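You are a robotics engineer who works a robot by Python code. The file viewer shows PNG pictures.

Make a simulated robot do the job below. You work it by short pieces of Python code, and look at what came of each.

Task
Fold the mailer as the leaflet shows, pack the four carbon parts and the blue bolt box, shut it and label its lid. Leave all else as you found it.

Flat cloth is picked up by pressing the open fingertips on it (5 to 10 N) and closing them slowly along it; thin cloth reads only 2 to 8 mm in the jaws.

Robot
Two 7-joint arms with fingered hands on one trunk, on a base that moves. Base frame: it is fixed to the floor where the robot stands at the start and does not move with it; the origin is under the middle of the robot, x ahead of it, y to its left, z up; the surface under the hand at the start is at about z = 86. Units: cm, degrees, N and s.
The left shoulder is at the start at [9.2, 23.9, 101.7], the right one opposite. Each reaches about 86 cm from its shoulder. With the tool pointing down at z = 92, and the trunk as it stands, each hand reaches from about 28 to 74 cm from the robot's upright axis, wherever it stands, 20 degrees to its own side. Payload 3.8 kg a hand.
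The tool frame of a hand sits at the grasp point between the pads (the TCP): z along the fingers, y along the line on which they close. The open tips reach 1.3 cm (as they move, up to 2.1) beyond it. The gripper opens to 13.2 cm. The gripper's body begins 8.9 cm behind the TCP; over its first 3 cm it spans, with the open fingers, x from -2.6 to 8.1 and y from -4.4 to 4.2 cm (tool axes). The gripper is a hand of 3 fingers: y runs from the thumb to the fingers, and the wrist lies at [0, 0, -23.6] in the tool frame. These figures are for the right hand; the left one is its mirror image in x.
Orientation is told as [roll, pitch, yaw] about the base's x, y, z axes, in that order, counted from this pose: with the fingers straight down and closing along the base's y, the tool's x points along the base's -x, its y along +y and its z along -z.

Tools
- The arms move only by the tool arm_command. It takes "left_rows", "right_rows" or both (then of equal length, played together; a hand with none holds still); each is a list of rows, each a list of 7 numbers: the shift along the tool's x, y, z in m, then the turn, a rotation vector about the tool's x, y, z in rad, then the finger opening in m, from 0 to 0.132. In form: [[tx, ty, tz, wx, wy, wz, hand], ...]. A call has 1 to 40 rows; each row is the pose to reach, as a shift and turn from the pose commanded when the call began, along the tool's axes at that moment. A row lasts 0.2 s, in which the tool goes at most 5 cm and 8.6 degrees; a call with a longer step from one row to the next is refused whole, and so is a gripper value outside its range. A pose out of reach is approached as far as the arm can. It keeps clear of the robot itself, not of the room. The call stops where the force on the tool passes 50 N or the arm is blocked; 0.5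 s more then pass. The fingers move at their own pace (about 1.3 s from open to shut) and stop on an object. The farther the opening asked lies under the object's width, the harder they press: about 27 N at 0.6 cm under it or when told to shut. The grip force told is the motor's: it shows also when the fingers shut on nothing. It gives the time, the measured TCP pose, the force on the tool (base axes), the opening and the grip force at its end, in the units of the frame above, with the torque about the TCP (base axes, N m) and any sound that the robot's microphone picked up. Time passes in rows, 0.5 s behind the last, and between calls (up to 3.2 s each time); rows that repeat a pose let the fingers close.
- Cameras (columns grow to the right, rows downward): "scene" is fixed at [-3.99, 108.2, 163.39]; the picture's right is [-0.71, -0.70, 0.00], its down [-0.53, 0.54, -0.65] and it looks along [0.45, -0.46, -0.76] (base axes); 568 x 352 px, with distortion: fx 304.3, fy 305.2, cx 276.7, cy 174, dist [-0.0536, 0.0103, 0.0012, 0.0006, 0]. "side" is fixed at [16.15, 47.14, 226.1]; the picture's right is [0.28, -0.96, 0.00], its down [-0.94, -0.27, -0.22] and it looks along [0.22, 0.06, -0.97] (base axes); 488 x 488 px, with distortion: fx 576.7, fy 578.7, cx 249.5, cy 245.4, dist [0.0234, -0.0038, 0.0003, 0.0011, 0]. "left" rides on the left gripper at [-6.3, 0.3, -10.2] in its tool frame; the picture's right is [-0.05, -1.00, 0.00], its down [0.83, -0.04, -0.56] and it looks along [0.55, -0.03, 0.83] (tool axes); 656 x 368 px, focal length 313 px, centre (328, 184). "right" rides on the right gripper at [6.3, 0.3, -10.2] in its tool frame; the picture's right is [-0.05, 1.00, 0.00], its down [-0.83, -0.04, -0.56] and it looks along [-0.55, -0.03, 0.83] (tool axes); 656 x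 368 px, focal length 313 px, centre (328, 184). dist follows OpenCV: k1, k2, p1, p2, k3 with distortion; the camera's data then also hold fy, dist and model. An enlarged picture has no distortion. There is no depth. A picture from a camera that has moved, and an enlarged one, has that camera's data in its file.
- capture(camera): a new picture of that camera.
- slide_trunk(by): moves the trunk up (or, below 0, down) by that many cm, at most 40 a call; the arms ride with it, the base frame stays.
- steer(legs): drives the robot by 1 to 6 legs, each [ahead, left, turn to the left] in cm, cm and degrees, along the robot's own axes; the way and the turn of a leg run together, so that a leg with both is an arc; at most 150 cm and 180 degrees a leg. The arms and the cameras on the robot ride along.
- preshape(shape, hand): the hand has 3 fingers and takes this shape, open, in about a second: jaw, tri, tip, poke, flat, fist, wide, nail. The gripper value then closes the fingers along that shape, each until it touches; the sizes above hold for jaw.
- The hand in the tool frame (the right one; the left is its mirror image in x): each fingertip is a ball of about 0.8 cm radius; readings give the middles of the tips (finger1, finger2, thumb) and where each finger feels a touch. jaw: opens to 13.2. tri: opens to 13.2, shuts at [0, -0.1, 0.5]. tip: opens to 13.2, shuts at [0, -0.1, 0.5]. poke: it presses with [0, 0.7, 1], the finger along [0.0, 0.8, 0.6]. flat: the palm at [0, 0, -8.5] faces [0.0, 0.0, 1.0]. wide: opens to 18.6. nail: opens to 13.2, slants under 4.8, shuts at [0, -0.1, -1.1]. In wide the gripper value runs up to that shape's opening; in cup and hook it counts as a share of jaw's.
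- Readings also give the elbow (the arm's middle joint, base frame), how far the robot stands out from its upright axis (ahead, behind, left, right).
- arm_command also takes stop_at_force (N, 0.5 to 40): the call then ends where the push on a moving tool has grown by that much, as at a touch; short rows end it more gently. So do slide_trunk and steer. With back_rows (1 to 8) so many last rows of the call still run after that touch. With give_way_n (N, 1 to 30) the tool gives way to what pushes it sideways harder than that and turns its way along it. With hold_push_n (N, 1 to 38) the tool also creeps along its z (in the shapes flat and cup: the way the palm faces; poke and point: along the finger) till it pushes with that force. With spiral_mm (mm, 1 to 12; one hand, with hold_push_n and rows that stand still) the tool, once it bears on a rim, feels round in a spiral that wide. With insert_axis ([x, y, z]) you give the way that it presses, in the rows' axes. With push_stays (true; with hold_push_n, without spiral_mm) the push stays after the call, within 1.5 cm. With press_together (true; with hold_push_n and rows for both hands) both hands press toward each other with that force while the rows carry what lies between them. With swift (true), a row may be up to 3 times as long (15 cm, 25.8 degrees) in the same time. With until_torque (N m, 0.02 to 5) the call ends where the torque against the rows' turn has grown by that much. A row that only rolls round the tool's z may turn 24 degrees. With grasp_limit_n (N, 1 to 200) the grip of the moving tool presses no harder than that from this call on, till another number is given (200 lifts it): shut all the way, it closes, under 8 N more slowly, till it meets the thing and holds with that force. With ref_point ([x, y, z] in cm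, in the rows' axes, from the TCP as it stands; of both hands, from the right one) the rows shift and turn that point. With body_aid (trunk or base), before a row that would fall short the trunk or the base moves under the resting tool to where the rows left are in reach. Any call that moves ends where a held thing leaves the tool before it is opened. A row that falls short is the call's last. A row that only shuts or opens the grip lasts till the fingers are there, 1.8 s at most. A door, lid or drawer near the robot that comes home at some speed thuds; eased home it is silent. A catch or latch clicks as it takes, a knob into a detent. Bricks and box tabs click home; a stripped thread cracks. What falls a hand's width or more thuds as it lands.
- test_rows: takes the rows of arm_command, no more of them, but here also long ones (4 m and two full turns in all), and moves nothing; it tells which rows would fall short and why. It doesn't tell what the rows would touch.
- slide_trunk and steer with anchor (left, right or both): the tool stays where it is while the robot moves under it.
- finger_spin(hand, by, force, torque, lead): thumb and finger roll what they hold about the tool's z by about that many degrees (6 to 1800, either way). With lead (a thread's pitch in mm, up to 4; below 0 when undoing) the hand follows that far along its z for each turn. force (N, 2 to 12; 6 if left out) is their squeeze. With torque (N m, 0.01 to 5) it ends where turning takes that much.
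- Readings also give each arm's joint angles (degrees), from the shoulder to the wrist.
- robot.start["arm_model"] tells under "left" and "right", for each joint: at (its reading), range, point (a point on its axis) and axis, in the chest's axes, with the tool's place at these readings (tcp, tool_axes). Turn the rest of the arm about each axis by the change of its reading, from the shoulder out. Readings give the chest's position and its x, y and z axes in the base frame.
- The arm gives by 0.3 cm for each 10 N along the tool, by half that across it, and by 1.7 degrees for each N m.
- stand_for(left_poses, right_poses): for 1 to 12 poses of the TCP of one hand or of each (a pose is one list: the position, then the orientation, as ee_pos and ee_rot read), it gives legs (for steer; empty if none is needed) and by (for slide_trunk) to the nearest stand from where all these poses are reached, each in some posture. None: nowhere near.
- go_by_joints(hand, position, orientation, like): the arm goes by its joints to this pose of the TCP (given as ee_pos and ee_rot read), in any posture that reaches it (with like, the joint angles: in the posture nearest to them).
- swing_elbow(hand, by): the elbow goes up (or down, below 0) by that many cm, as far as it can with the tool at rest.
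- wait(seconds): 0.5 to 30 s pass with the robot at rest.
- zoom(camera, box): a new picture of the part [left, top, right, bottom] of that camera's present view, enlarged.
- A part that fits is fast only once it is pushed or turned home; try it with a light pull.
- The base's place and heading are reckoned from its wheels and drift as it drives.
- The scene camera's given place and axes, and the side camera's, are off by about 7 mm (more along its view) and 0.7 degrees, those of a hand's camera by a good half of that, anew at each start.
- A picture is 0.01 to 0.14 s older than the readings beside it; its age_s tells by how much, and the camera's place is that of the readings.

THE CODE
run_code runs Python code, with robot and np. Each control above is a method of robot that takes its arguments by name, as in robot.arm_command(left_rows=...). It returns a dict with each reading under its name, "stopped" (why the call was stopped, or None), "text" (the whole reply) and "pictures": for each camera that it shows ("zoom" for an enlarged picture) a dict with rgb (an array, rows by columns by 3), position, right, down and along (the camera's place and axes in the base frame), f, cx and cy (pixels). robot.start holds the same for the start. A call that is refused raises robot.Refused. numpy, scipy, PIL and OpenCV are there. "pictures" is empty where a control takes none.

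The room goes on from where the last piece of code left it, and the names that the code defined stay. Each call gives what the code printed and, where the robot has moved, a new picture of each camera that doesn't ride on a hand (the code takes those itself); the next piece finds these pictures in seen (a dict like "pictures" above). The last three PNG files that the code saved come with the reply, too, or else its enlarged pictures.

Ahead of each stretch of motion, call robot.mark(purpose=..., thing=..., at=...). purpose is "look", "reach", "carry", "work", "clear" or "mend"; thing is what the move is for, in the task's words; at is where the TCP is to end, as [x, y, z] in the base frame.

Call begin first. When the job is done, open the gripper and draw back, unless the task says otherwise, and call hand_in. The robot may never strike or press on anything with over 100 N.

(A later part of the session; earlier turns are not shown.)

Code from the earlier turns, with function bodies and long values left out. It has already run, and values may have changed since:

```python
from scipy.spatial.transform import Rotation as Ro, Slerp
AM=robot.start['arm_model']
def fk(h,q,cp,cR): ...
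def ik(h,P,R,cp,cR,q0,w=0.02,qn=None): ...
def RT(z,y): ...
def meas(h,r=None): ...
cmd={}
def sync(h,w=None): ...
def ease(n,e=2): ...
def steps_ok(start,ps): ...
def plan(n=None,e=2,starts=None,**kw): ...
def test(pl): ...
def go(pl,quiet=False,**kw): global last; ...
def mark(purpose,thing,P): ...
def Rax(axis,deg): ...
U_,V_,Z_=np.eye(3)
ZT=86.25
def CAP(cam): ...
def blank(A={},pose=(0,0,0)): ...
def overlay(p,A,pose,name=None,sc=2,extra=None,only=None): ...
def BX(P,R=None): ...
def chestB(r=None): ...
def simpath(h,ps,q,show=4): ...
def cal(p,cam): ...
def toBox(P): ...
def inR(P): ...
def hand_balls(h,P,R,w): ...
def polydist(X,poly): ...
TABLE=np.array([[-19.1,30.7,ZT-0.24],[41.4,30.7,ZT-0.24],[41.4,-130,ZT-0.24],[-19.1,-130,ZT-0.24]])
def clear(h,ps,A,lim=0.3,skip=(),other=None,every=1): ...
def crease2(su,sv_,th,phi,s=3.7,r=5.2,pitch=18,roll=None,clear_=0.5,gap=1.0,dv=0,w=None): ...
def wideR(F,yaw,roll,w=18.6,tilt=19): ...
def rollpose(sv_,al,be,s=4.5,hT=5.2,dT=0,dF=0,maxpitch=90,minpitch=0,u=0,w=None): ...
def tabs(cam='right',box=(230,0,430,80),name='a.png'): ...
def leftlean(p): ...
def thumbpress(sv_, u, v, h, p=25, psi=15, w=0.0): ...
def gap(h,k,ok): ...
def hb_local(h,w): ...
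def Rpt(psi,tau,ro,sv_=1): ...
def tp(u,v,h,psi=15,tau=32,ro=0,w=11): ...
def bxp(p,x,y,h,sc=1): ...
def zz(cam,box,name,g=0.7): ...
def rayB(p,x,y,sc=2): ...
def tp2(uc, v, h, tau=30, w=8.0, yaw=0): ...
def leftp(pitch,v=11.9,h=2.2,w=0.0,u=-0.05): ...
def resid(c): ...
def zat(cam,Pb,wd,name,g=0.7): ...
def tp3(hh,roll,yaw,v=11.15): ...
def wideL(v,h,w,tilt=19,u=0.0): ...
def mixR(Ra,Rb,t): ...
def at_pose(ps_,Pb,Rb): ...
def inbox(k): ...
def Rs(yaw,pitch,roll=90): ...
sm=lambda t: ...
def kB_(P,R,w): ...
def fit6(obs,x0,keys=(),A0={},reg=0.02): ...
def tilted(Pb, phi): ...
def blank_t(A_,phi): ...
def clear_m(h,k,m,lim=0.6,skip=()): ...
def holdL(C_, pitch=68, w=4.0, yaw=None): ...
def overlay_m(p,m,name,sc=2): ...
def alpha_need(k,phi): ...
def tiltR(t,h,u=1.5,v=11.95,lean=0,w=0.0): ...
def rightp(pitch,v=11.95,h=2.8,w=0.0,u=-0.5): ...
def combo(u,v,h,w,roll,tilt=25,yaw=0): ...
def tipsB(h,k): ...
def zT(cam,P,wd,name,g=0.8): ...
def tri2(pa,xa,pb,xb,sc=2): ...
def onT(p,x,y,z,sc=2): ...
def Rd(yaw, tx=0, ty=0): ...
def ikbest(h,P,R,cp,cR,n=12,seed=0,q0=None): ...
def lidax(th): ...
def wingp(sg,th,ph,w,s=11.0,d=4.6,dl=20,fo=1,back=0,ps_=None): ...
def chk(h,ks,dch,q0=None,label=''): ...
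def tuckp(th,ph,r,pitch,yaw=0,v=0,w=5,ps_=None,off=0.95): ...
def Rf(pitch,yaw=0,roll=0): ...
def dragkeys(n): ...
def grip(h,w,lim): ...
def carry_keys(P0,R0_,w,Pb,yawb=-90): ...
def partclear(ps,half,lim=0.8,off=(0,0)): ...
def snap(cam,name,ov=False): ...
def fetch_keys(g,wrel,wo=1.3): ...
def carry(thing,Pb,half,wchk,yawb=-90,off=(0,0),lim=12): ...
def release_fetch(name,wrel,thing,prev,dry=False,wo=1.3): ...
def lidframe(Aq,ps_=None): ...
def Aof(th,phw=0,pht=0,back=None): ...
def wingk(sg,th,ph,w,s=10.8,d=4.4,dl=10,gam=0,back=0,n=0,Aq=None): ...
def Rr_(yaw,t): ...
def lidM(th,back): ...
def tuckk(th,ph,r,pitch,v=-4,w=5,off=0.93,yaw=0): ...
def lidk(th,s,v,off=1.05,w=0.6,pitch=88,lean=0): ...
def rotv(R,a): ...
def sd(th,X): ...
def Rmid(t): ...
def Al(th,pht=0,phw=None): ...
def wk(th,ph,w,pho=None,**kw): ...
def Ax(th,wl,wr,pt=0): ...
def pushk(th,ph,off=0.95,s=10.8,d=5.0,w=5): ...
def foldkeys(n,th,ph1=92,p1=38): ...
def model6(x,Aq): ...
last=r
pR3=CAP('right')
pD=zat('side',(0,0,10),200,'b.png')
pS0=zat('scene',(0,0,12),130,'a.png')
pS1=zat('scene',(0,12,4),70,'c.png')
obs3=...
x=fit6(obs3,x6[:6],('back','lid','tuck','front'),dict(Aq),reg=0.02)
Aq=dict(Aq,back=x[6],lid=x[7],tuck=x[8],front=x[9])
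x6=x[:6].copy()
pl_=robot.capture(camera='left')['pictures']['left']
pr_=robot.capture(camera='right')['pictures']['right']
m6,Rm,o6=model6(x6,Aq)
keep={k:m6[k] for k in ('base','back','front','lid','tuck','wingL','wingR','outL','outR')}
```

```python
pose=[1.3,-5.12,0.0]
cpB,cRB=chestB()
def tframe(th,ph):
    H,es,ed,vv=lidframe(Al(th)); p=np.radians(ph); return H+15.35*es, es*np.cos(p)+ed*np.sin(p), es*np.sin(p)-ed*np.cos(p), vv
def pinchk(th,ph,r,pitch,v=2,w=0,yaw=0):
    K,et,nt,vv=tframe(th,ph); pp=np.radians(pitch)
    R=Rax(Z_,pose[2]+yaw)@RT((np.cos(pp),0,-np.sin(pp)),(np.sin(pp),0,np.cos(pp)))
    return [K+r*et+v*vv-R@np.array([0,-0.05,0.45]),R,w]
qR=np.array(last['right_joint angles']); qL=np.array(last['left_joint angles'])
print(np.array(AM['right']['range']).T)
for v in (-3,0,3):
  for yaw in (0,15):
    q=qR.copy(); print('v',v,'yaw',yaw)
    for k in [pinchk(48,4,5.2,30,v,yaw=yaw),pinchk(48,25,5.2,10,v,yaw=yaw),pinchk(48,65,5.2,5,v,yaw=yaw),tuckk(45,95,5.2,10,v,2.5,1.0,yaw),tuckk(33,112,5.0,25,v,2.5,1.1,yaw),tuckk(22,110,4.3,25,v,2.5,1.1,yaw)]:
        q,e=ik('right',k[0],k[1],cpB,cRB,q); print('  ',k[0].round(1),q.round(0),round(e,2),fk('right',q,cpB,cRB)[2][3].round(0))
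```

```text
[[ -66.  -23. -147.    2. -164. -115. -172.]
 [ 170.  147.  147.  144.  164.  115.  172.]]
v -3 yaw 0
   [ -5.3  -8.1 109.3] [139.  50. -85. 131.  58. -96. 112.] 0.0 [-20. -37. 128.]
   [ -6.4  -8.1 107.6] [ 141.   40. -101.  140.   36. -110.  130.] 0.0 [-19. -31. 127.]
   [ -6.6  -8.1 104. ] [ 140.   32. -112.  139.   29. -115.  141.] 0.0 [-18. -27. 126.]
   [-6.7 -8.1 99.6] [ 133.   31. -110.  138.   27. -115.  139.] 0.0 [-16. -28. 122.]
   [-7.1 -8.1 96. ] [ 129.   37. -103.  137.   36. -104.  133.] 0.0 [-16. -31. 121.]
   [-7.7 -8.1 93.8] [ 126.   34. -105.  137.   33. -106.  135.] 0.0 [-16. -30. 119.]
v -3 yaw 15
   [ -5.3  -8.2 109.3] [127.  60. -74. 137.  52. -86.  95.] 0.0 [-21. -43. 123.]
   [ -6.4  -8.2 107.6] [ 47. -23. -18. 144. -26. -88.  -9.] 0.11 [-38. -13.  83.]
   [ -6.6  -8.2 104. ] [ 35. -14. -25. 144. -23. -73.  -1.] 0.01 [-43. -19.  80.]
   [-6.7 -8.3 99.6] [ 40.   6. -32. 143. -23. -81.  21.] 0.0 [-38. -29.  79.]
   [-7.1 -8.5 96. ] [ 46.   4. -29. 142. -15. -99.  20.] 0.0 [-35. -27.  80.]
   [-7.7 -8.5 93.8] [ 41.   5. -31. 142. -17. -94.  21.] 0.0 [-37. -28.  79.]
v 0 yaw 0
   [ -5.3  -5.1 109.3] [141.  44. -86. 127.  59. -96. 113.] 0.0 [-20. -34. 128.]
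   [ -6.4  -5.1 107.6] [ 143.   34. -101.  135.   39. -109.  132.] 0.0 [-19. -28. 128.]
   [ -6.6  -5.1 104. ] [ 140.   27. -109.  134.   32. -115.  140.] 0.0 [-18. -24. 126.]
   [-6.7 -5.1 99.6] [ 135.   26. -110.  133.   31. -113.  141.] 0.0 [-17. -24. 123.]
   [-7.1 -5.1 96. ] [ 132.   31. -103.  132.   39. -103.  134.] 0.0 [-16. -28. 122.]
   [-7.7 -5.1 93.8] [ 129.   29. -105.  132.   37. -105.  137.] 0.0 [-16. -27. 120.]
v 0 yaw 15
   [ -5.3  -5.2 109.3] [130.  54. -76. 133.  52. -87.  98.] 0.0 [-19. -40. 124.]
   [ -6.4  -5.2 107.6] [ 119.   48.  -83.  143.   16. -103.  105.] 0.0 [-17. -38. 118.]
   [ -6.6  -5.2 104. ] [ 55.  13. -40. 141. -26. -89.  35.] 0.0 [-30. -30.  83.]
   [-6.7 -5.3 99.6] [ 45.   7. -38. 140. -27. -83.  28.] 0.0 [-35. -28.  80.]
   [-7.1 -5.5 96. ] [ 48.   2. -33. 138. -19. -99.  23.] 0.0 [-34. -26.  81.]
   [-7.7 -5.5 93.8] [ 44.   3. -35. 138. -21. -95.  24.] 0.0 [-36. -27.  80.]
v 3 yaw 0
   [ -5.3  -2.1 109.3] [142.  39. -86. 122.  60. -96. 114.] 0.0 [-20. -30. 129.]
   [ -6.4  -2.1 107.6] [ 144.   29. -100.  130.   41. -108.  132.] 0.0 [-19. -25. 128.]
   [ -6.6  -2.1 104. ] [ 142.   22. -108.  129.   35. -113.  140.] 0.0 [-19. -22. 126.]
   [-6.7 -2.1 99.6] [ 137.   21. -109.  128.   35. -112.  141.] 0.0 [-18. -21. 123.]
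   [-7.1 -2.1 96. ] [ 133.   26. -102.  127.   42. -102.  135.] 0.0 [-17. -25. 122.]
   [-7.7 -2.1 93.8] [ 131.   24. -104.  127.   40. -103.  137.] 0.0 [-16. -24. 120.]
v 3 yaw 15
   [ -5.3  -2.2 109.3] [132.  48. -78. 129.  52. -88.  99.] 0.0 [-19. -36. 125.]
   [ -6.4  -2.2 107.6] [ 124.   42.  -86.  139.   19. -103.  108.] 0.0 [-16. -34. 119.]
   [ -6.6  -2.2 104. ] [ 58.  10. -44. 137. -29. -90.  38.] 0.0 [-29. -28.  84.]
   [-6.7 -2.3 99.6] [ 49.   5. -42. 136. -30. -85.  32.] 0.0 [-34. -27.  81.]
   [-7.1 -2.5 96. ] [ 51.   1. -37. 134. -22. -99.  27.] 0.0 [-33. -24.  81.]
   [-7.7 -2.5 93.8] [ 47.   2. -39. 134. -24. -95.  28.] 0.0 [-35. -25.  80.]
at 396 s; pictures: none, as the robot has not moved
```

```python
def backk(th,vb,hb,s,w,zu,hov=0.0,flip=False):
    # back digit centre fixed behind the rear wall, lid digit on the lid at s
    H,es,ed,vv=lidframe(Al(th)); Pt=BX((8.95,vb,hb))
    a=np.array([0,-(w/2+0.9),0.4]); b=np.array([-1.2,w/2+0.8,0.5])
    if flip: a,b=np.array([1.2,w/2+0.8,0.5]),np.array([0,-(w/2+0.9),0.4])
    D=np.linalg.norm(b-a); X=H+s*es-(1.05+hov)*ed; d=X-Pt; d-=vv*(d@vv)
    if D<np.linalg.norm(d): return None
    d=d-vv*np.sqrt(D*D-d@d); e=d/D
    R1=Ro.align_vectors([e],[(b-a)/D])[0].as_matrix(); best=None
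    ub=np.cross(vv,Z_)
    for t in np.arange(0,360,0.5):
        R=Rax(e,t)@R1
        if R[2,2]<0:
            c=abs(R[:,2]@ub-zu)
            if best is None or c<best[0]: best=(c,R)
    R=best[1]
    return [Pt-R@a,R,w]
def mincl(h,k,A_,skipb=()):
    m={n:p for n,p in blank(A_,pose).items() if not n.startswith('slot')}; m['table']=TABLE
    B=[b for b in hand_balls(h,*k) if b[0] not in skipb]; X=np.array([b[1] for b in B]); rr=np.array([b[2] for b in B]); best=(9,'')
    for n,poly in m.items():
        d=polydist(X,poly)-rr-0.15; j=d.argmin()
        if d[j]<best[0]: best=(round(d[j],1),n+'/'+B[j][0])
    return best
rgL=np.array(AM['left']['range']); print(rgL.T)
for flip in (False,True):
  for vb in (4.5,6.5):
    for w in (8.5,11):
      for zu in (0,-0.15):
        k=backk(46,vb,6.3,7,w,zu,0.3,flip)
        if k is None: continue
        sols=ikbest('left',k[0],k[1],cpB,cRB,n=5)
        sk=('thtip','thtip+','thdip','f2tip','f2tip+','f1tip','f1tip+')
        print(flip,vb,w,zu,'z',k[1][:,2].round(2),mincl('left',k,Ax(46,90,90,30),sk),[(round(m),q.round(0)) for m,q in sols[:2]])
```

```text
[[ -66.  -23. -147.    2. -164. -115. -172.]
 [ 170.  147.  147.  144.  164.  115.  172.]]
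False 4.5 8.5 0 z [ 0.   -0.84 -0.55] (np.float64(-0.0), 'wingL/cam') [(58, array([111.,  55., -89.,  67., -23.,  55.,  79.])), (7, array([130.,  -3., 129.,  67., 122., 108.,  37.]))]
False 4.5 8.5 -0.15 z [-0.15 -0.78 -0.61] (np.float64(0.8), 'wingL/cam') [(43, array([113.,  46., -90.,  50., -24.,  72.,  79.])), (5, array([126.,   2., 124.,  50., 120., 110.,  46.]))]
False 4.5 11 0 z [-0.   -0.64 -0.77] (np.float64(-0.3), 'lid/cam') [(47, array([109.,  47., -72.,  64., -57.,  68., 108.])), (35, array([ 99.,  41., -47.,  63., 102., -80., -67.]))]
False 4.5 11 -0.15 z [-0.15 -0.58 -0.8 ] (np.float64(1.3), 'lid/thdip+') [(34, array([114.,  38., -76.,  46., -51.,  81., 100.])), (25, array([106.,  34., -51.,  45., 107., -90., -75.]))]
False 6.5 8.5 0 z [ 0.   -0.84 -0.55] (np.float64(0.1), 'back/thdip+') [(58, array([110.,  57., -88.,  67., -22.,  57.,  78.])), (52, array([ 97.,  54., -63.,  67., -44.,  63.,  90.]))]
False 6.5 8.5 -0.15 z [-0.15 -0.78 -0.61] (np.float64(0.8), 'lid/thdip+') [(41, array([112.,  48., -90.,  51., -23.,  74.,  78.])), (4, array([126.,   4., 125.,  50., 118., 111.,  44.]))]
False 6.5 11 0 z [-0.   -0.64 -0.77] (np.float64(-0.3), 'lid/cam') [(47, array([109.,  49., -72.,  65., -56.,  68., 107.])), (35, array([ 98.,  43., -46.,  64., 104., -80., -68.]))]
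False 6.5 11 -0.15 z [-0.15 -0.58 -0.8 ] (np.float64(1.3), 'lid/thdip+') [(33, array([113.,  41., -76.,  47., -50.,  82.,  99.])), (25, array([105.,  37., -51.,  47., 108., -90., -76.]))]
True 4.5 8.5 0 z [ 0.   -0.82 -0.57] (np.float64(0.1), 'back/f2dip') [(46, array([ 92.,  48., -48.,  67., -60.,  69., -96.])), (41, array([ 88.,  44., -39.,  66., 112., -74.,  86.]))]
True 4.5 8.5 -0.15 z [-0.15 -0.76 -0.63] (np.float64(0.4), 'back/f2dip') [(34, array([ 101.,   42.,  -57.,   50.,  -53.,   81., -103.])), (28, array([ 96.,  38., -40.,  50., 112., -87.,  80.]))]
True 4.5 11 0 z [-0.   -0.63 -0.78] (np.float64(-0.0), 'lid/f2dip') [(42, array([105.,  45., -62.,  63., -66.,  73., -79.])), (37, array([100.,  42., -50.,  63., 105., -78., 103.]))]
True 4.5 11 -0.15 z [-0.15 -0.57 -0.81] (np.float64(0.3), 'back/f2dip') [(30, array([112.,  36., -69.,  44., -58.,  85., -89.])), (25, array([107.,  34., -54.,  44., 109., -90.,  93.]))]
True 6.5 8.5 0 z [ 0.   -0.82 -0.57] (np.float64(0.1), 'back/f2dip') [(45, array([ 91.,  50., -48.,  67., -59.,  70., -98.])), (40, array([ 87.,  46., -38.,  66., 113., -75.,  85.]))]
True 6.5 8.5 -0.15 z [-0.15 -0.76 -0.63] (np.float64(0.4), 'back/f2dip') [(33, array([ 101.,   44.,  -57.,   50.,  -52.,   82., -105.])), (27, array([ 96.,  40., -40.,  50., 113., -88.,  79.]))]
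True 6.5 11 0 z [-0.   -0.63 -0.78] (np.float64(-0.0), 'lid/f2dip') [(42, array([105.,  47., -62.,  65., -65.,  73., -81.])), (36, array([100.,  44., -50.,  64., 106., -79., 101.]))]
True 6.5 11 -0.15 z [-0.15 -0.57 -0.81] (np.float64(0.3), 'back/f2dip') [(30, array([111.,  39., -69.,  46., -57.,  85., -90.])), (25, array([107.,  37., -55.,  46., 110., -90.,  92.]))]
at 396 s; pictures: none, as the robot has not moved
```

```python
def x6t(t):
    # box rolled back about its right bottom edge
    Rm0=Rax(Z_,x6[2])@Rax(U_,x6[3])@Rax(V_,x6[4]); o0=np.array([x6[0],x6[1],ZT+x6[5]]); E=o0+Rm0@np.array([0,-12.25,0]); E[2]=E[2]*(1-t)+ZT*t
    x=np.array(x6[:6],float); x[3]*=1-t; x[4]*=1-t
    Rm=Rax(Z_,x[2])@Rax(U_,x[3])@Rax(V_,x[4]); o=E-Rm@np.array([0,-12.25,0]); x[0],x[1],x[5]=o[0],o[1],o[2]-ZT
    return x
TH1=48
def Aqt(t):
    b=Aq['back']*(1-t)+90.4*t; th=(180-Aq['back']-Aq['lid'])*(1-t)+TH1*t
    return dict(Aq,back=b,lid=180-th-b,tuck=2+(Aq['tuck']-2)*max(0,1-4*t))
def Mlid(t):
    m,_,_=model6(x6t(t),Aqt(t)); L=m['lid']; H=(L[0]+L[3])/2; es=(L[1]-L[0])/15.35; v_=(L[0]-L[3])/22.3; M=np.eye(4); M[:3,:3]=np.c_[es,np.cross(es,v_),v_]; M[:3,3]=H; return M,m
def inlid(M,P,R): return M[:3,:3].T@(P-M[:3,3]),M[:3,:3].T@R
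def fromlid(M,p,r): return M[:3,:3]@p+M[:3,3],M[:3,:3]@r
print(x6t(1))
M0,_=Mlid(0); M1,_=Mlid(1)
PL,RL=meas('left'); pl0,rl0=inlid(M0,PL,RL); plc,rlc=inlid(M0,*cmd['left'][:2]); print('L in lid',pl0,plc)
cR_=[cmd['right'][0]-np.array([0,0,0.7]),cmd['right'][1],5]
pr0,rr0=inlid(M0,*cR_[:2]); kR=pinchk(TH1,2,5.2,44,v=0.5,w=4); pr1,rr1=inlid(M1,*kR[:2]); print('R in lid',pr0,pr1)
psL=[];psR=[];ms=[]
for t in ease(12,2):
    M,m=Mlid(t); ms.append(m); a=min(1,2*t)
    psL.append([*fromlid(M,plc*(1-a)+pl0*a,mixR(rlc,rl0,a)),0])
    b=np.clip((t-0.12)/0.88,0,1); c=np.interp(t,[0,0.25,1],[0,0.62,1])
    p=pr0+(pr1-pr0)*np.array([b,c,b]); psR.append([*fromlid(M,p,mixR(rr0,rr1,t)),5-t])
for i,(a,b,m) in enumerate(zip(psL,psR,ms)):
    m={k:v for k,v in m.items() if not k.startswith('slot')}
    print(i,a[0].round(1),b[0].round(1),clear_m('left',a,m,0.4,skip=('wingL',)),clear_m('right',b,m,1.0),gap('left',a,b))
simpath('left',psL,qL.copy()); simpath('right',psR,qR.copy())
print(steps_ok(cmd['left'],psL),steps_ok(cR_,psR))
```

```text
[ 1.3  -5.12 -0.02  0.   -0.    0.  ]
L in lid [ 8.95  4.44 10.86] [ 9.26  4.34 10.68]
R in lid [17.62  3.48 -3.54] [21.    0.17  0.5 ]
Traceback (most recent call last):
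  File "code214", line 23, in <module>
    psL.append([*fromlid(M,plc*(1-a)+pl0*a,mixR(rlc,rl0,a)),0])
                                           ~~~~^^^^^^^^^^^
  File "code104", line 7, in mixR
    def mixR(Ra,Rb,t): return Slerp([0,1],Ro.from_matrix([Ra,Rb]))(t).as_matrix()
                                          ~~~~~~~~~~~~~~^^^^^^^^^
ValueError: Non-positive determinant (left-handed or null coordinate frame) in rotation matrix 0: [[ 0.42 -0.03 -0.91]
 [-0.89 -0.22 -0.41]
 [ 0.19 -0.97  0.12]].
at 396 s; pictures: none, as the robot has not moved
```

```python
def Mlid(t):
    m,_,_=model6(x6t(t),Aqt(t)); L=m['lid']; H=(L[0]+L[3])/2; es=(L[1]-L[0])/15.35; v_=(L[0]-L[3])/22.3; M=np.eye(4); M[:3,:3]=np.c_[es,v_,np.cross(es,v_)]; M[:3,3]=H; return M,m
M0,_=Mlid(0); M1,_=Mlid(1)
PL,RL=meas('left'); pl0,rl0=inlid(M0,PL,RL); plc,rlc=inlid(M0,*cmd['left'][:2]); print('L in lid (s,v,d)',pl0,plc)
cR_=[cmd['right'][0]-np.array([0,0,0.7]),cmd['right'][1],5]
pr0,rr0=inlid(M0,*cR_[:2]); kR=pinchk(TH1,2,5.2,44,v=0.5,w=4); pr1,rr1=inlid(M1,*kR[:2]); print('R in lid',pr0,pr1)
psL=[];psR=[];ms=[]
for t in ease(12,2):
    M,m=Mlid(t); ms.append(m); a=min(1,2*t)
    psL.append([*fromlid(M,plc*(1-a)+pl0*a,mixR(rlc,rl0,a)),0])
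    b=np.clip((t-0.12)/0.88,0,1); c=np.interp(t,[0,0.25,1],[0,0.62,1])
    p=pr0+(pr1-pr0)*np.array([b,b,c]); psR.append([*fromlid(M,p,mixR(rr0,rr1,min(t,1))),5-t])
for i,(a,b,m) in enumerate(zip(psL,psR,ms)):
    m={k:v for k,v in m.items() if not k.startswith('slot')}
    print(i,a[0].round(1),b[0].round(1),clear_m('left',a,m,0.4,skip=('wingL',)),clear_m('right',b,m,1.0),gap('left',a,b))
simpath('left',psL,qL.copy()); simpath('right',psR,qR.copy())
print(steps_ok(cmd['left'],psL),steps_ok(cR_,psR))
```

```text
L in lid (s,v,d) [ 8.95 10.86  4.44] [ 9.26 10.68  4.34]
R in lid [17.62 -3.54  3.48] [21.    0.5   0.17]
0 [-1.2  4.4 98. ] [ -7.5 -10.3 102. ] ['outL/thtip+ 0.4', 'inL/thtip 0.4'] ['lid/f1tip 0.6', 'tuck/f1tip -0.7'] (np.float64(4.92), 'cuff', 'cam')
1 [-1.1  4.5 97.9] [ -7.1 -10.3 102.7] [] ['lid/f1tip 0.7', 'tuck/f1tip -0.3'] (np.float64(5.39), 'cuff', 'cam')
2 [-1.   4.7 97.9] [ -6.6  -9.8 103.9] [] ['tuck/f1tip 0.4'] (np.float64(6.09), 'cuff', 'cam')
3 [-0.9  4.8 97.9] [ -6.4  -9.3 104.9] [] ['tuck/f1tip 0.9'] (np.float64(6.53), 'wrist', 'cam')
4 [-0.8  5.  97.8] [ -6.3  -8.6 105.6] [] [] (np.float64(6.57), 'wrist', 'cam')
5 [-0.7  5.1 97.7] [ -6.1  -8.  106.2] [] [] (np.float64(6.59), 'palm', 'thpip')
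6 [-0.6  5.3 97.7] [ -6.   -7.4 106.9] [] [] (np.float64(6.27), 'palm', 'thpip')
7 [-0.5  5.4 97.7] [ -5.8  -6.7 107.6] [] [] (np.float64(5.99), 'palm', 'thpip')
8 [-0.4  5.5 97.7] [ -5.6  -6.  108.2] [] [] (np.float64(5.69), 'palm', 'thdip')
9 [-0.3  5.6 97.7] [ -5.3  -5.3 108.9] [] [] (np.float64(5.42), 'palm', 'thdip')
10 [-0.2  5.7 97.7] [ -5.2  -4.9 109.3] [] [] (np.float64(5.26), 'palm', 'thdip')
11 [-0.2  5.7 97.7] [ -5.1  -4.6 109.5] [] [] (np.float64(5.19), 'palm', 'thdip')
0 [-1.2  4.4 98. ] [ 125.   43. -113.  134.   18. -113.   47.] 0.0 elbow [-16.  24. 119.]
4 [-0.8  5.  97.8] [ 127.   46. -112.  134.   23. -107.   47.] 0.0 elbow [-16.  25. 120.]
8 [-0.4  5.5 97.7] [ 125.   51. -106.  134.   27. -101.   42.] 0.0 elbow [-17.  28. 120.]
11 [-0.2  5.7 97.7] [ 124.   54. -103.  134.   30.  -99.   40.] 0.0 elbow [-18.  29. 120.]
0 [ -7.5 -10.3 102. ] [132.  53. -88. 139.  55. -93. 115.] 0.0 elbow [-19. -39. 125.]
4 [ -6.3  -8.6 105.6] [136.  52. -84. 131.  64. -91. 109.] 0.0 elbow [-20. -38. 126.]
8 [ -5.6  -6.  108.2] [139.  48. -82. 122.  71. -91. 104.] 0.0 elbow [-20. -36. 128.]
11 [ -5.1  -4.6 109.5] [140.  46. -81. 117.  74. -91. 102.] 0.0 elbow [-20. -34. 129.]
True True
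at 396 s; pictures: none, as the robot has not moved
```

```python
cmd['right']=cR_
mark('mend','mailer',psL[-1][0])
r=go({'left':psL,'right':psR})
print(meas('right')[0]-cmd['right'][0],meas('left')[0]-cmd['left'][0])
pl_=CAP('left'); pr_=CAP('right')
A48=Ax(48,97,91,2); only=('base','back','front','lid','tuck','wingL','wingR','outL','outR')
overlay(pr_,A48,pose,'r.png',only=only)
zs=zT('scene',(0,-5,96),150,'s.png'); overlay(zs,A48,pose,'s.png',only=only)
zt=zT('side',(0,-5,95),200,'t.png')
```

```text
t 399.0 stopped: None
left B [ 0.05  5.84 97.63] rot [15.4, 66.7, -133.1] F [-0.8, -1.7, 2.3] T [0.11, -0.01, -0.11] w 0.0 gf 15.7 ('q', [118.1, 54.1, -97.0, 133.8, 26.6, -101.3, 35.3])
right B [ -4.74  -4.45 109.39] rot [44.6, -0.9, -67.7] F [-0.3, 0.0, 0.0] T [-0.01, 0.01, 0.0] w 4.08 gf 0.0 ('q', [136.0, 44.7, -76.6, 115.4, 73.4, -94.3, 99.0])
  > left_touch: [[-1.1, -0.01, 0.44], [1.2, 0.32, 0.58], [-0.11, -0.13, 0.18]]
  > left joints allow a turn about the tool's z of: [250.0, -240.0]
  > right joints allow a turn about the tool's z of: [80.0, -270.0]
[ 0.34  0.17 -0.11] [ 0.24  0.1  -0.05]
at 399 s; pictures: scene, side, r.png, s.png, t.png
```

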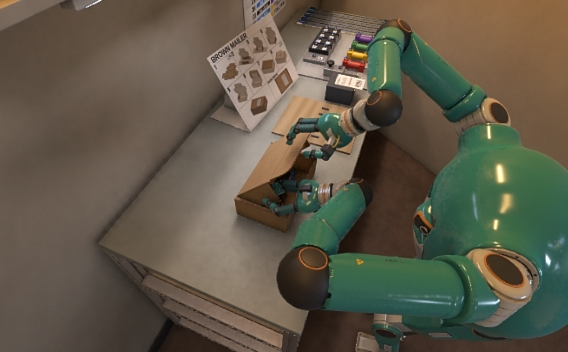

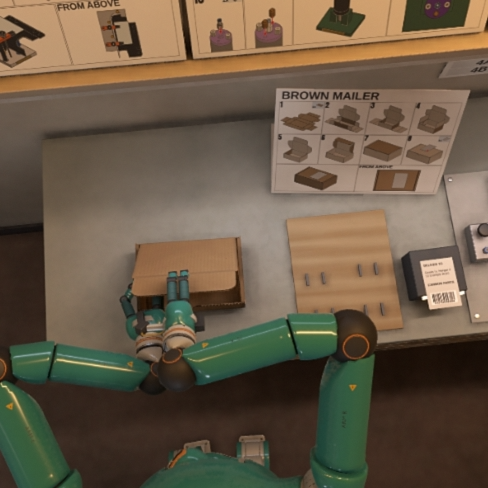

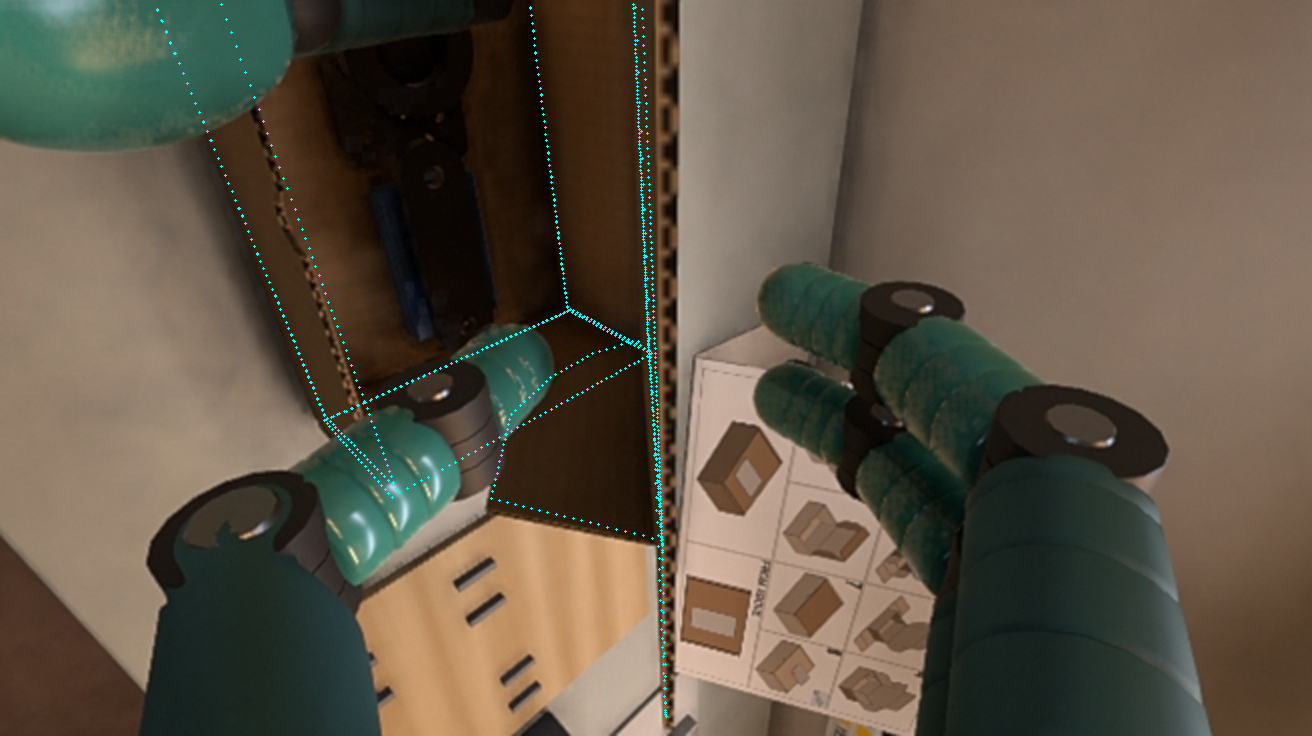

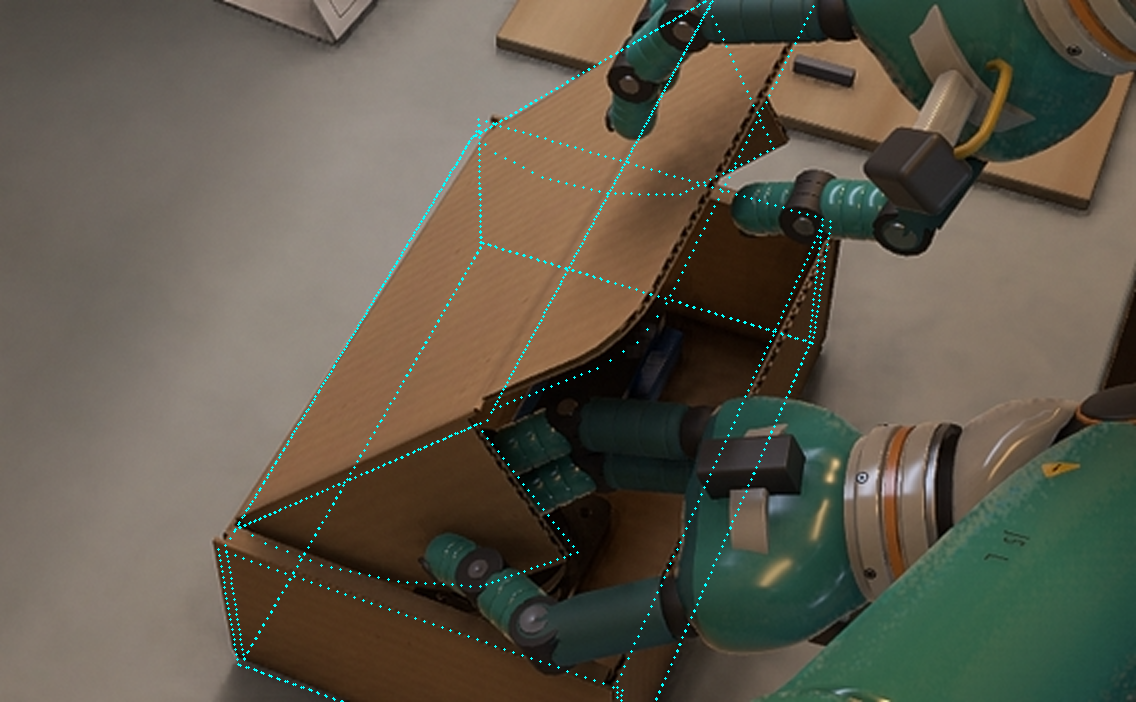

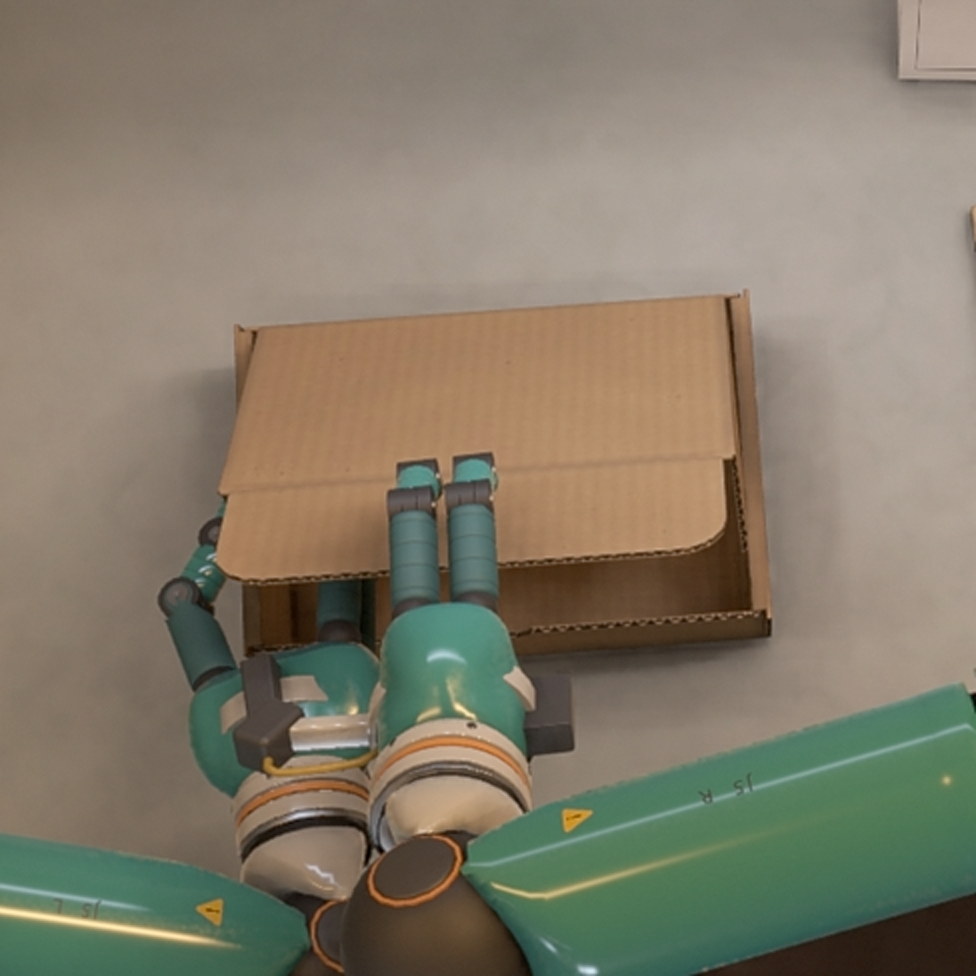

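```python
sync('right'); 
overlay(pl_,A48,pose,'l.png',only=only); overlay(zt,A48,pose,'t.png',only=only)
zr=zz('right',(100,60,380,300),'r.png',0.6)
print(zr['rgb'].shape)
```

```text
(368, 656, 3)
at 399 s; pictures: l.png, t.png, r.png
```

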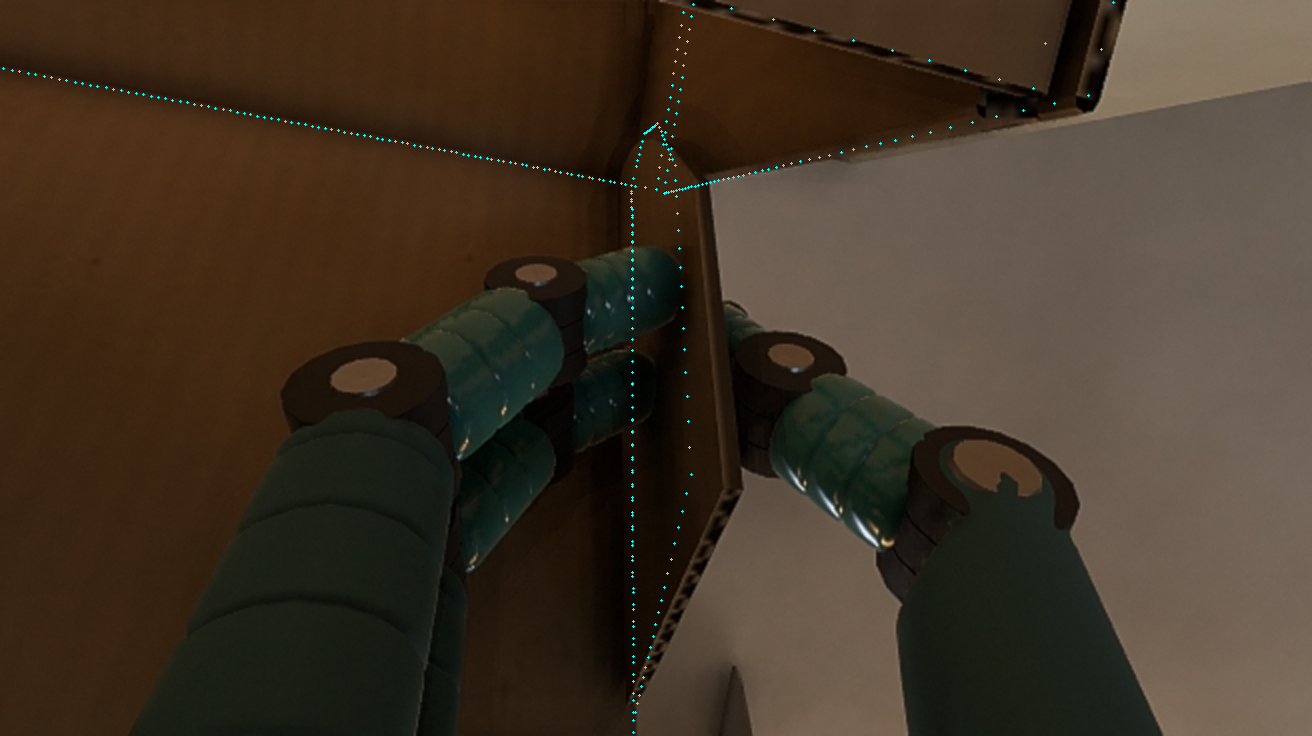

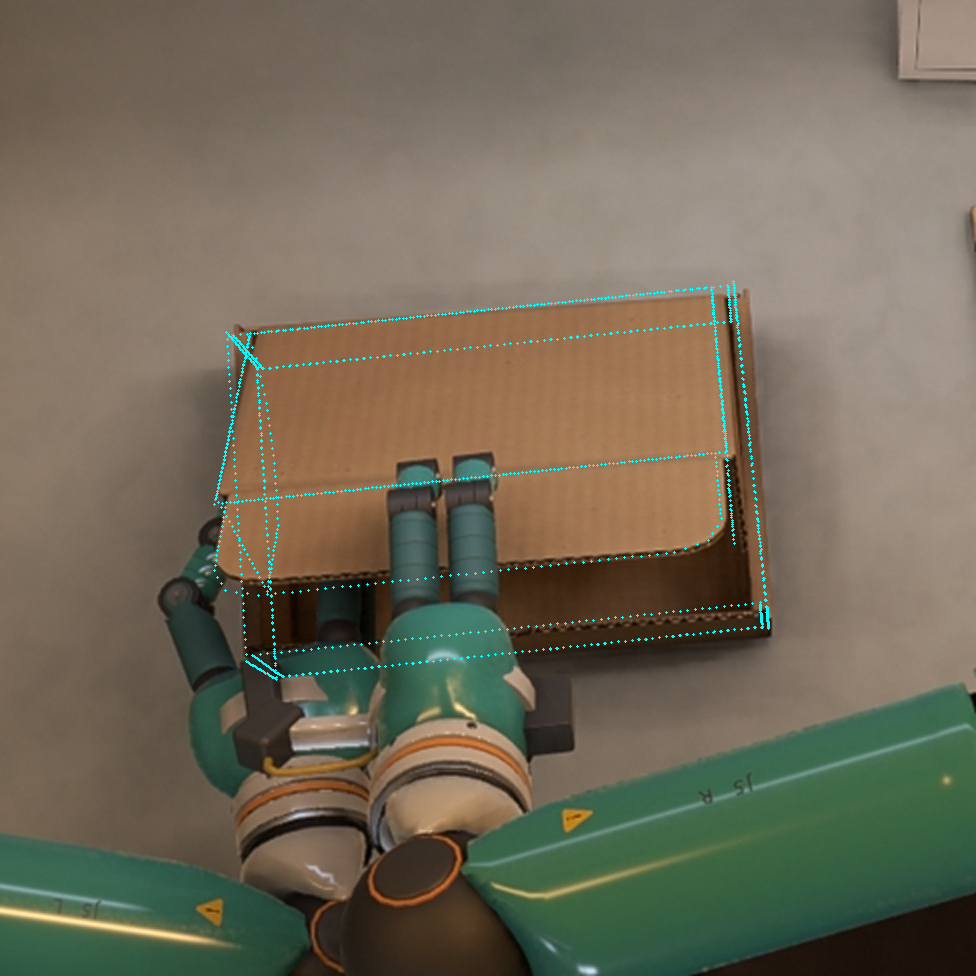

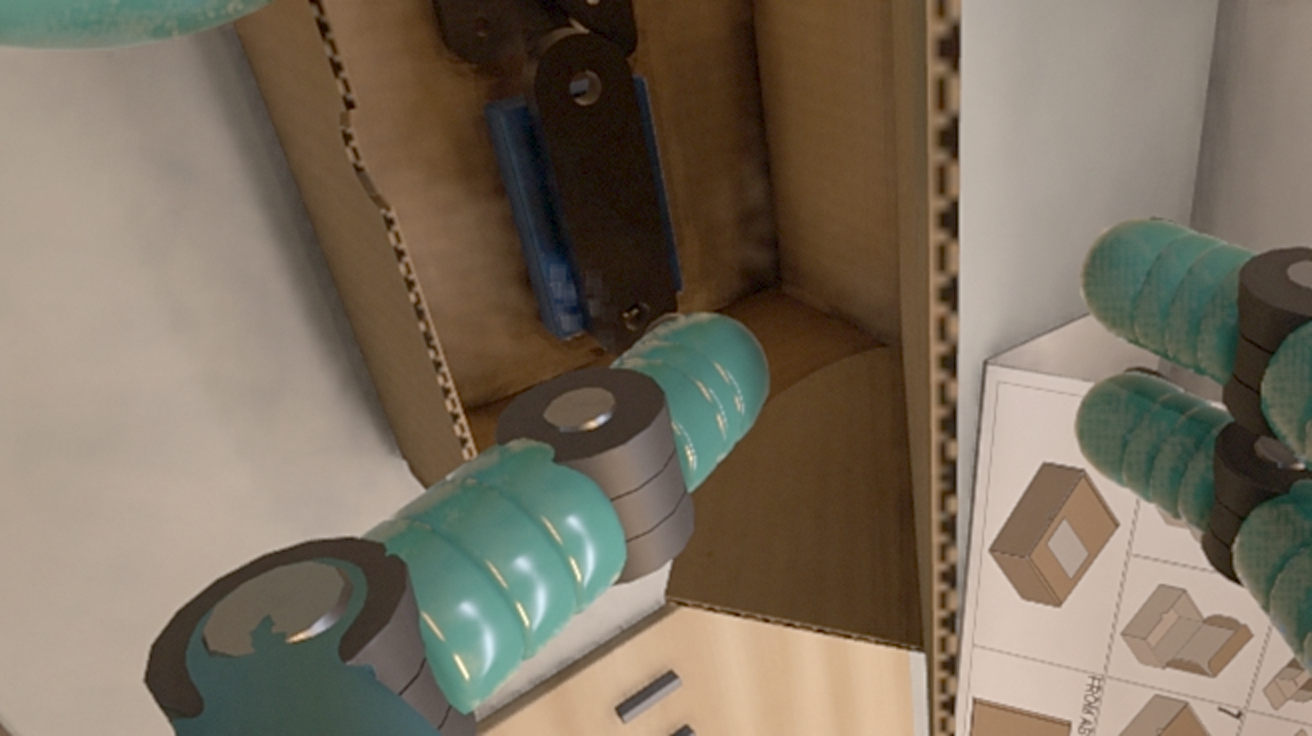

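```python
obs=[(zt,'lid',0,257,327,2),(zt,'lid',3,729,295,2),(zt,'lid',1,220,491,2),(zt,'lid',2,735,456,2),(zt,'front',3,766,636,2),
 (pl_,'wingL',6,634,703,2),(pl_,'wingL',5,733,490,2),(pr_,'wingR',5,492,513,2),(zr,'wingR',5,668,600,2),(zr,'base',1,780,284,2),(zr,'front',3,410,462,2),
 (zs,'lid',0,238,523,2),(zs,'lid',1,477,410,2),(zs,'wingL',5,568,558,2),(zs,'base',0,238,660,2)]
x=fit6(obs,[1.3,-5.12,0],keys=('lid','wingL','wingR'),A0=A48,reg=0.2)
pose=[round(float(a),2) for a in x[:3]]; th=180-90.4-x[6]; print(pose,th)
A48=Ax(th,x[7],x[8],0)
overlay(pr_,A48,pose,'r.png',only=only); overlay(pl_,A48,pose,'l.png',only=only)
print('R tcp in lid',sd(th,meas('right')[0]),'L',sd(th,meas('left')[0]))
```

```text
pose [ 1.16 -5.35 -1.24] about u 0.08 about v 0.51 dz -0.07 {'lid': 40.9, 'wingL': 91.2, 'wingR': 87.1} res cm [0.15 0.44 0.14 0.23 0.14 0.38 0.18 0.09 0.1  0.81 0.25 0.09 0.03 0.13
 0.2 ]
[1.16, -5.35, -1.24] 48.67035306241462
R tcp in lid [20.61  0.13  0.77] L [ 8.76  4.47 11.16]
at 399 s; pictures: r.png, l.png
```

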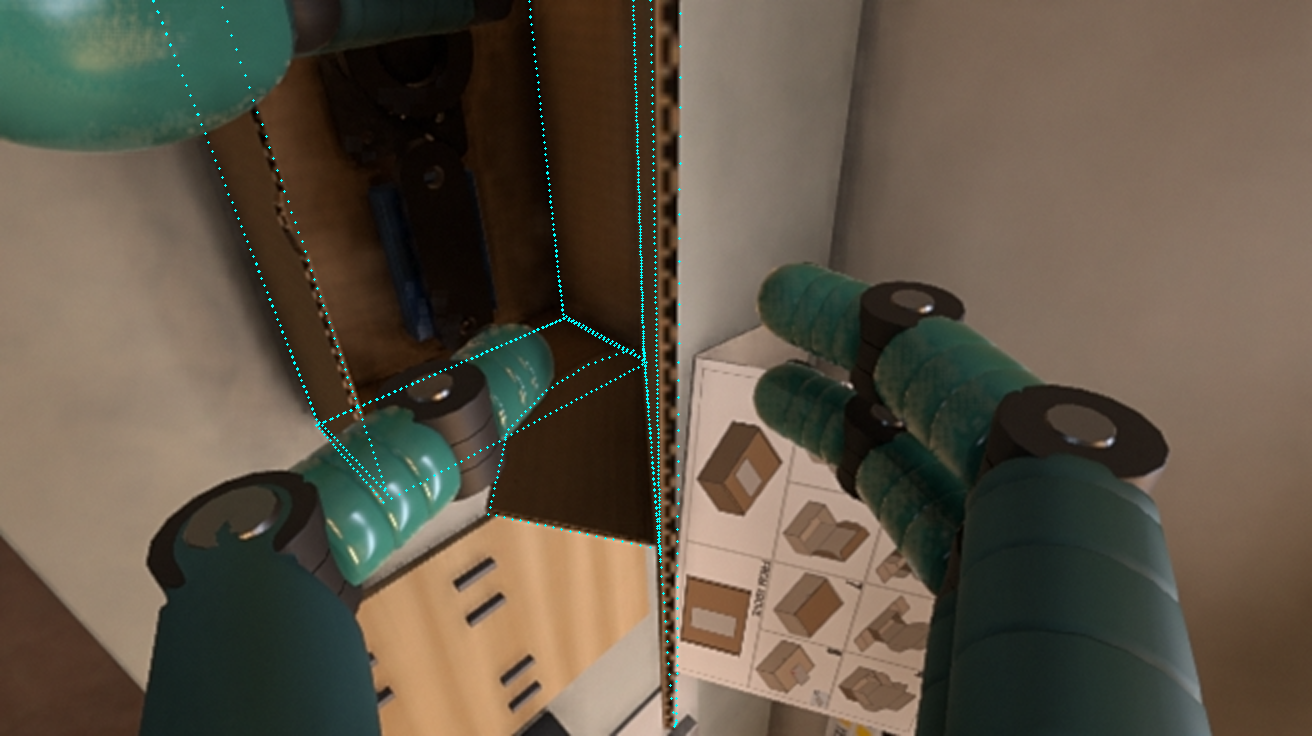

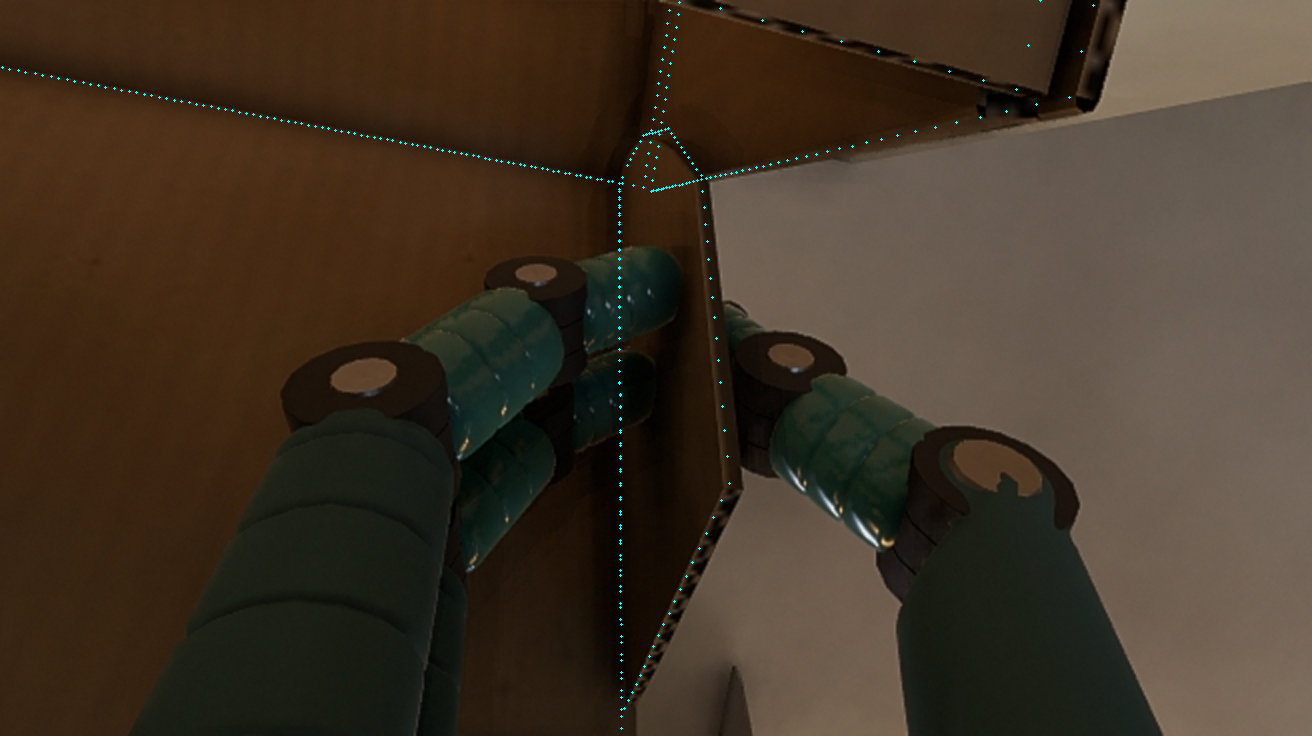

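```python
TH=48.5
kP=pinchk(TH,1,5.3,44,v=0.8,w=0)
sync('left',0)
P0,R0L,_=cmd['left']
kB=backk(TH,3.0,6.3,7.2,11,-0.16,0.45)
print('kB',toBox(kB[0]).round(1),kB[1].round(2))
Rz=Rax(Z_,pose[2])
K1=[P0+Rz@np.array([-1.3,0.1,0.0]),Rax(V_,3)@R0L,1.6]
K2=[BX((-6.3,11.6,11.3)),Rax(V_,17)@R0L,1.6]
K3=[BX((-6.3,17.3,13.5)),Rz@Rf(58,0,180),2.0]
K4=[BX((2.0,16.0,17.5)),mixR(K3[1],kB[1],0.5),5.5]
K5=[kB[0]-3.5*kB[1][:,2]+np.array([1.0,0,0.5]),kB[1],11]
plL=plan(left=[K1,K2,K3,K4,K5,kB],step=3.0)
print(len(plL['left']))
A48=Ax(TH,88,87,2)
clear('left',plL['left'],A48,lim=0.9,other=kP)
simpath('left',plL['left'],np.array(last['left_joint angles']),show=3)
test(plL)
```

```text
kB [ 7.2 -1.4 10.6] [[ 0.94 -0.3  -0.17]
 [-0.34 -0.72 -0.61]
 [ 0.06  0.63 -0.78]]
20
left 0 [-1.9 11.2 11.4] ['wingL/f2tip -0.1']
left 1 [-2.9 11.3 11.4] ['wingL/f2tip 0.4']
left 2 [-5.1 11.4 11.3] ['wingL/f2tip 0.3']
left 3 [-6.3 11.6 11.3] ['wingL/f2tip 0.1']
left 4 [-6.3 13.  11.6] ['wingL/f2tip -0.7']
left 5 [-6.3 15.4 12.3] ['wingL/f2tip+ 0.8']
left 11 [ 2.6 15.6 17.5] ['lid/f1tip 0.9', 'wingL/f1tip 0.9']
left 18 [ 7.7 -0.9 11.5] ['back/thtip 0.6', 'lid/thtip 0.7']
left 19 [ 7.2 -1.4 10.6] ['back/thtip 0.1', 'lid/thtip+ 0.3']
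0 [-0.4  5.9 97.6] [ 124.   54. -102.  134.   30.  -99.   39.] 0.0 elbow [-18.  29. 120.]
3 [-4.9  6.4 97.6] [130.  59. -97. 138.  53. -92.  34.] 0.0 elbow [-20.  31. 123.]
6 [-4.8 11.9 99.4] [118.  78. -77. 133.  72. -81.  -4.] 0.0 elbow [-26.  41. 121.]
9 [  0.   11.4 102.7] [113.  78. -68. 109.  96. -75. -37.] 0.0 elbow [-25.  41. 119.]
12 [  5.6   8.4 103.5] [110.  65. -63.  80. 110. -81. -60.] 0.0 elbow [-20.  36. 117.]
15 [  9.3  -0.9 101.6] [111.  42. -58.  49. 113. -89. -73.] 0.0 elbow [-15.  25. 114.]
18 [ 8.8 -6.5 97.7] [108.  30. -52.  37. 110. -91. -79.] 0.0 elbow [-14.  19. 111.]
19 [ 8.3 -6.9 96.9] [107.  31. -52.  40. 110. -89. -78.] 0.0 elbow [-14.  20. 111.]
20 rows: every row is in reach
left fingertips at the last pose, as now bent (base frame): [[42.4, 67.6, 96.7], [44.8, 67.5, 97.0], [43.6, 68.7, 96.0]]
at 399 s; pictures: scene, side
```

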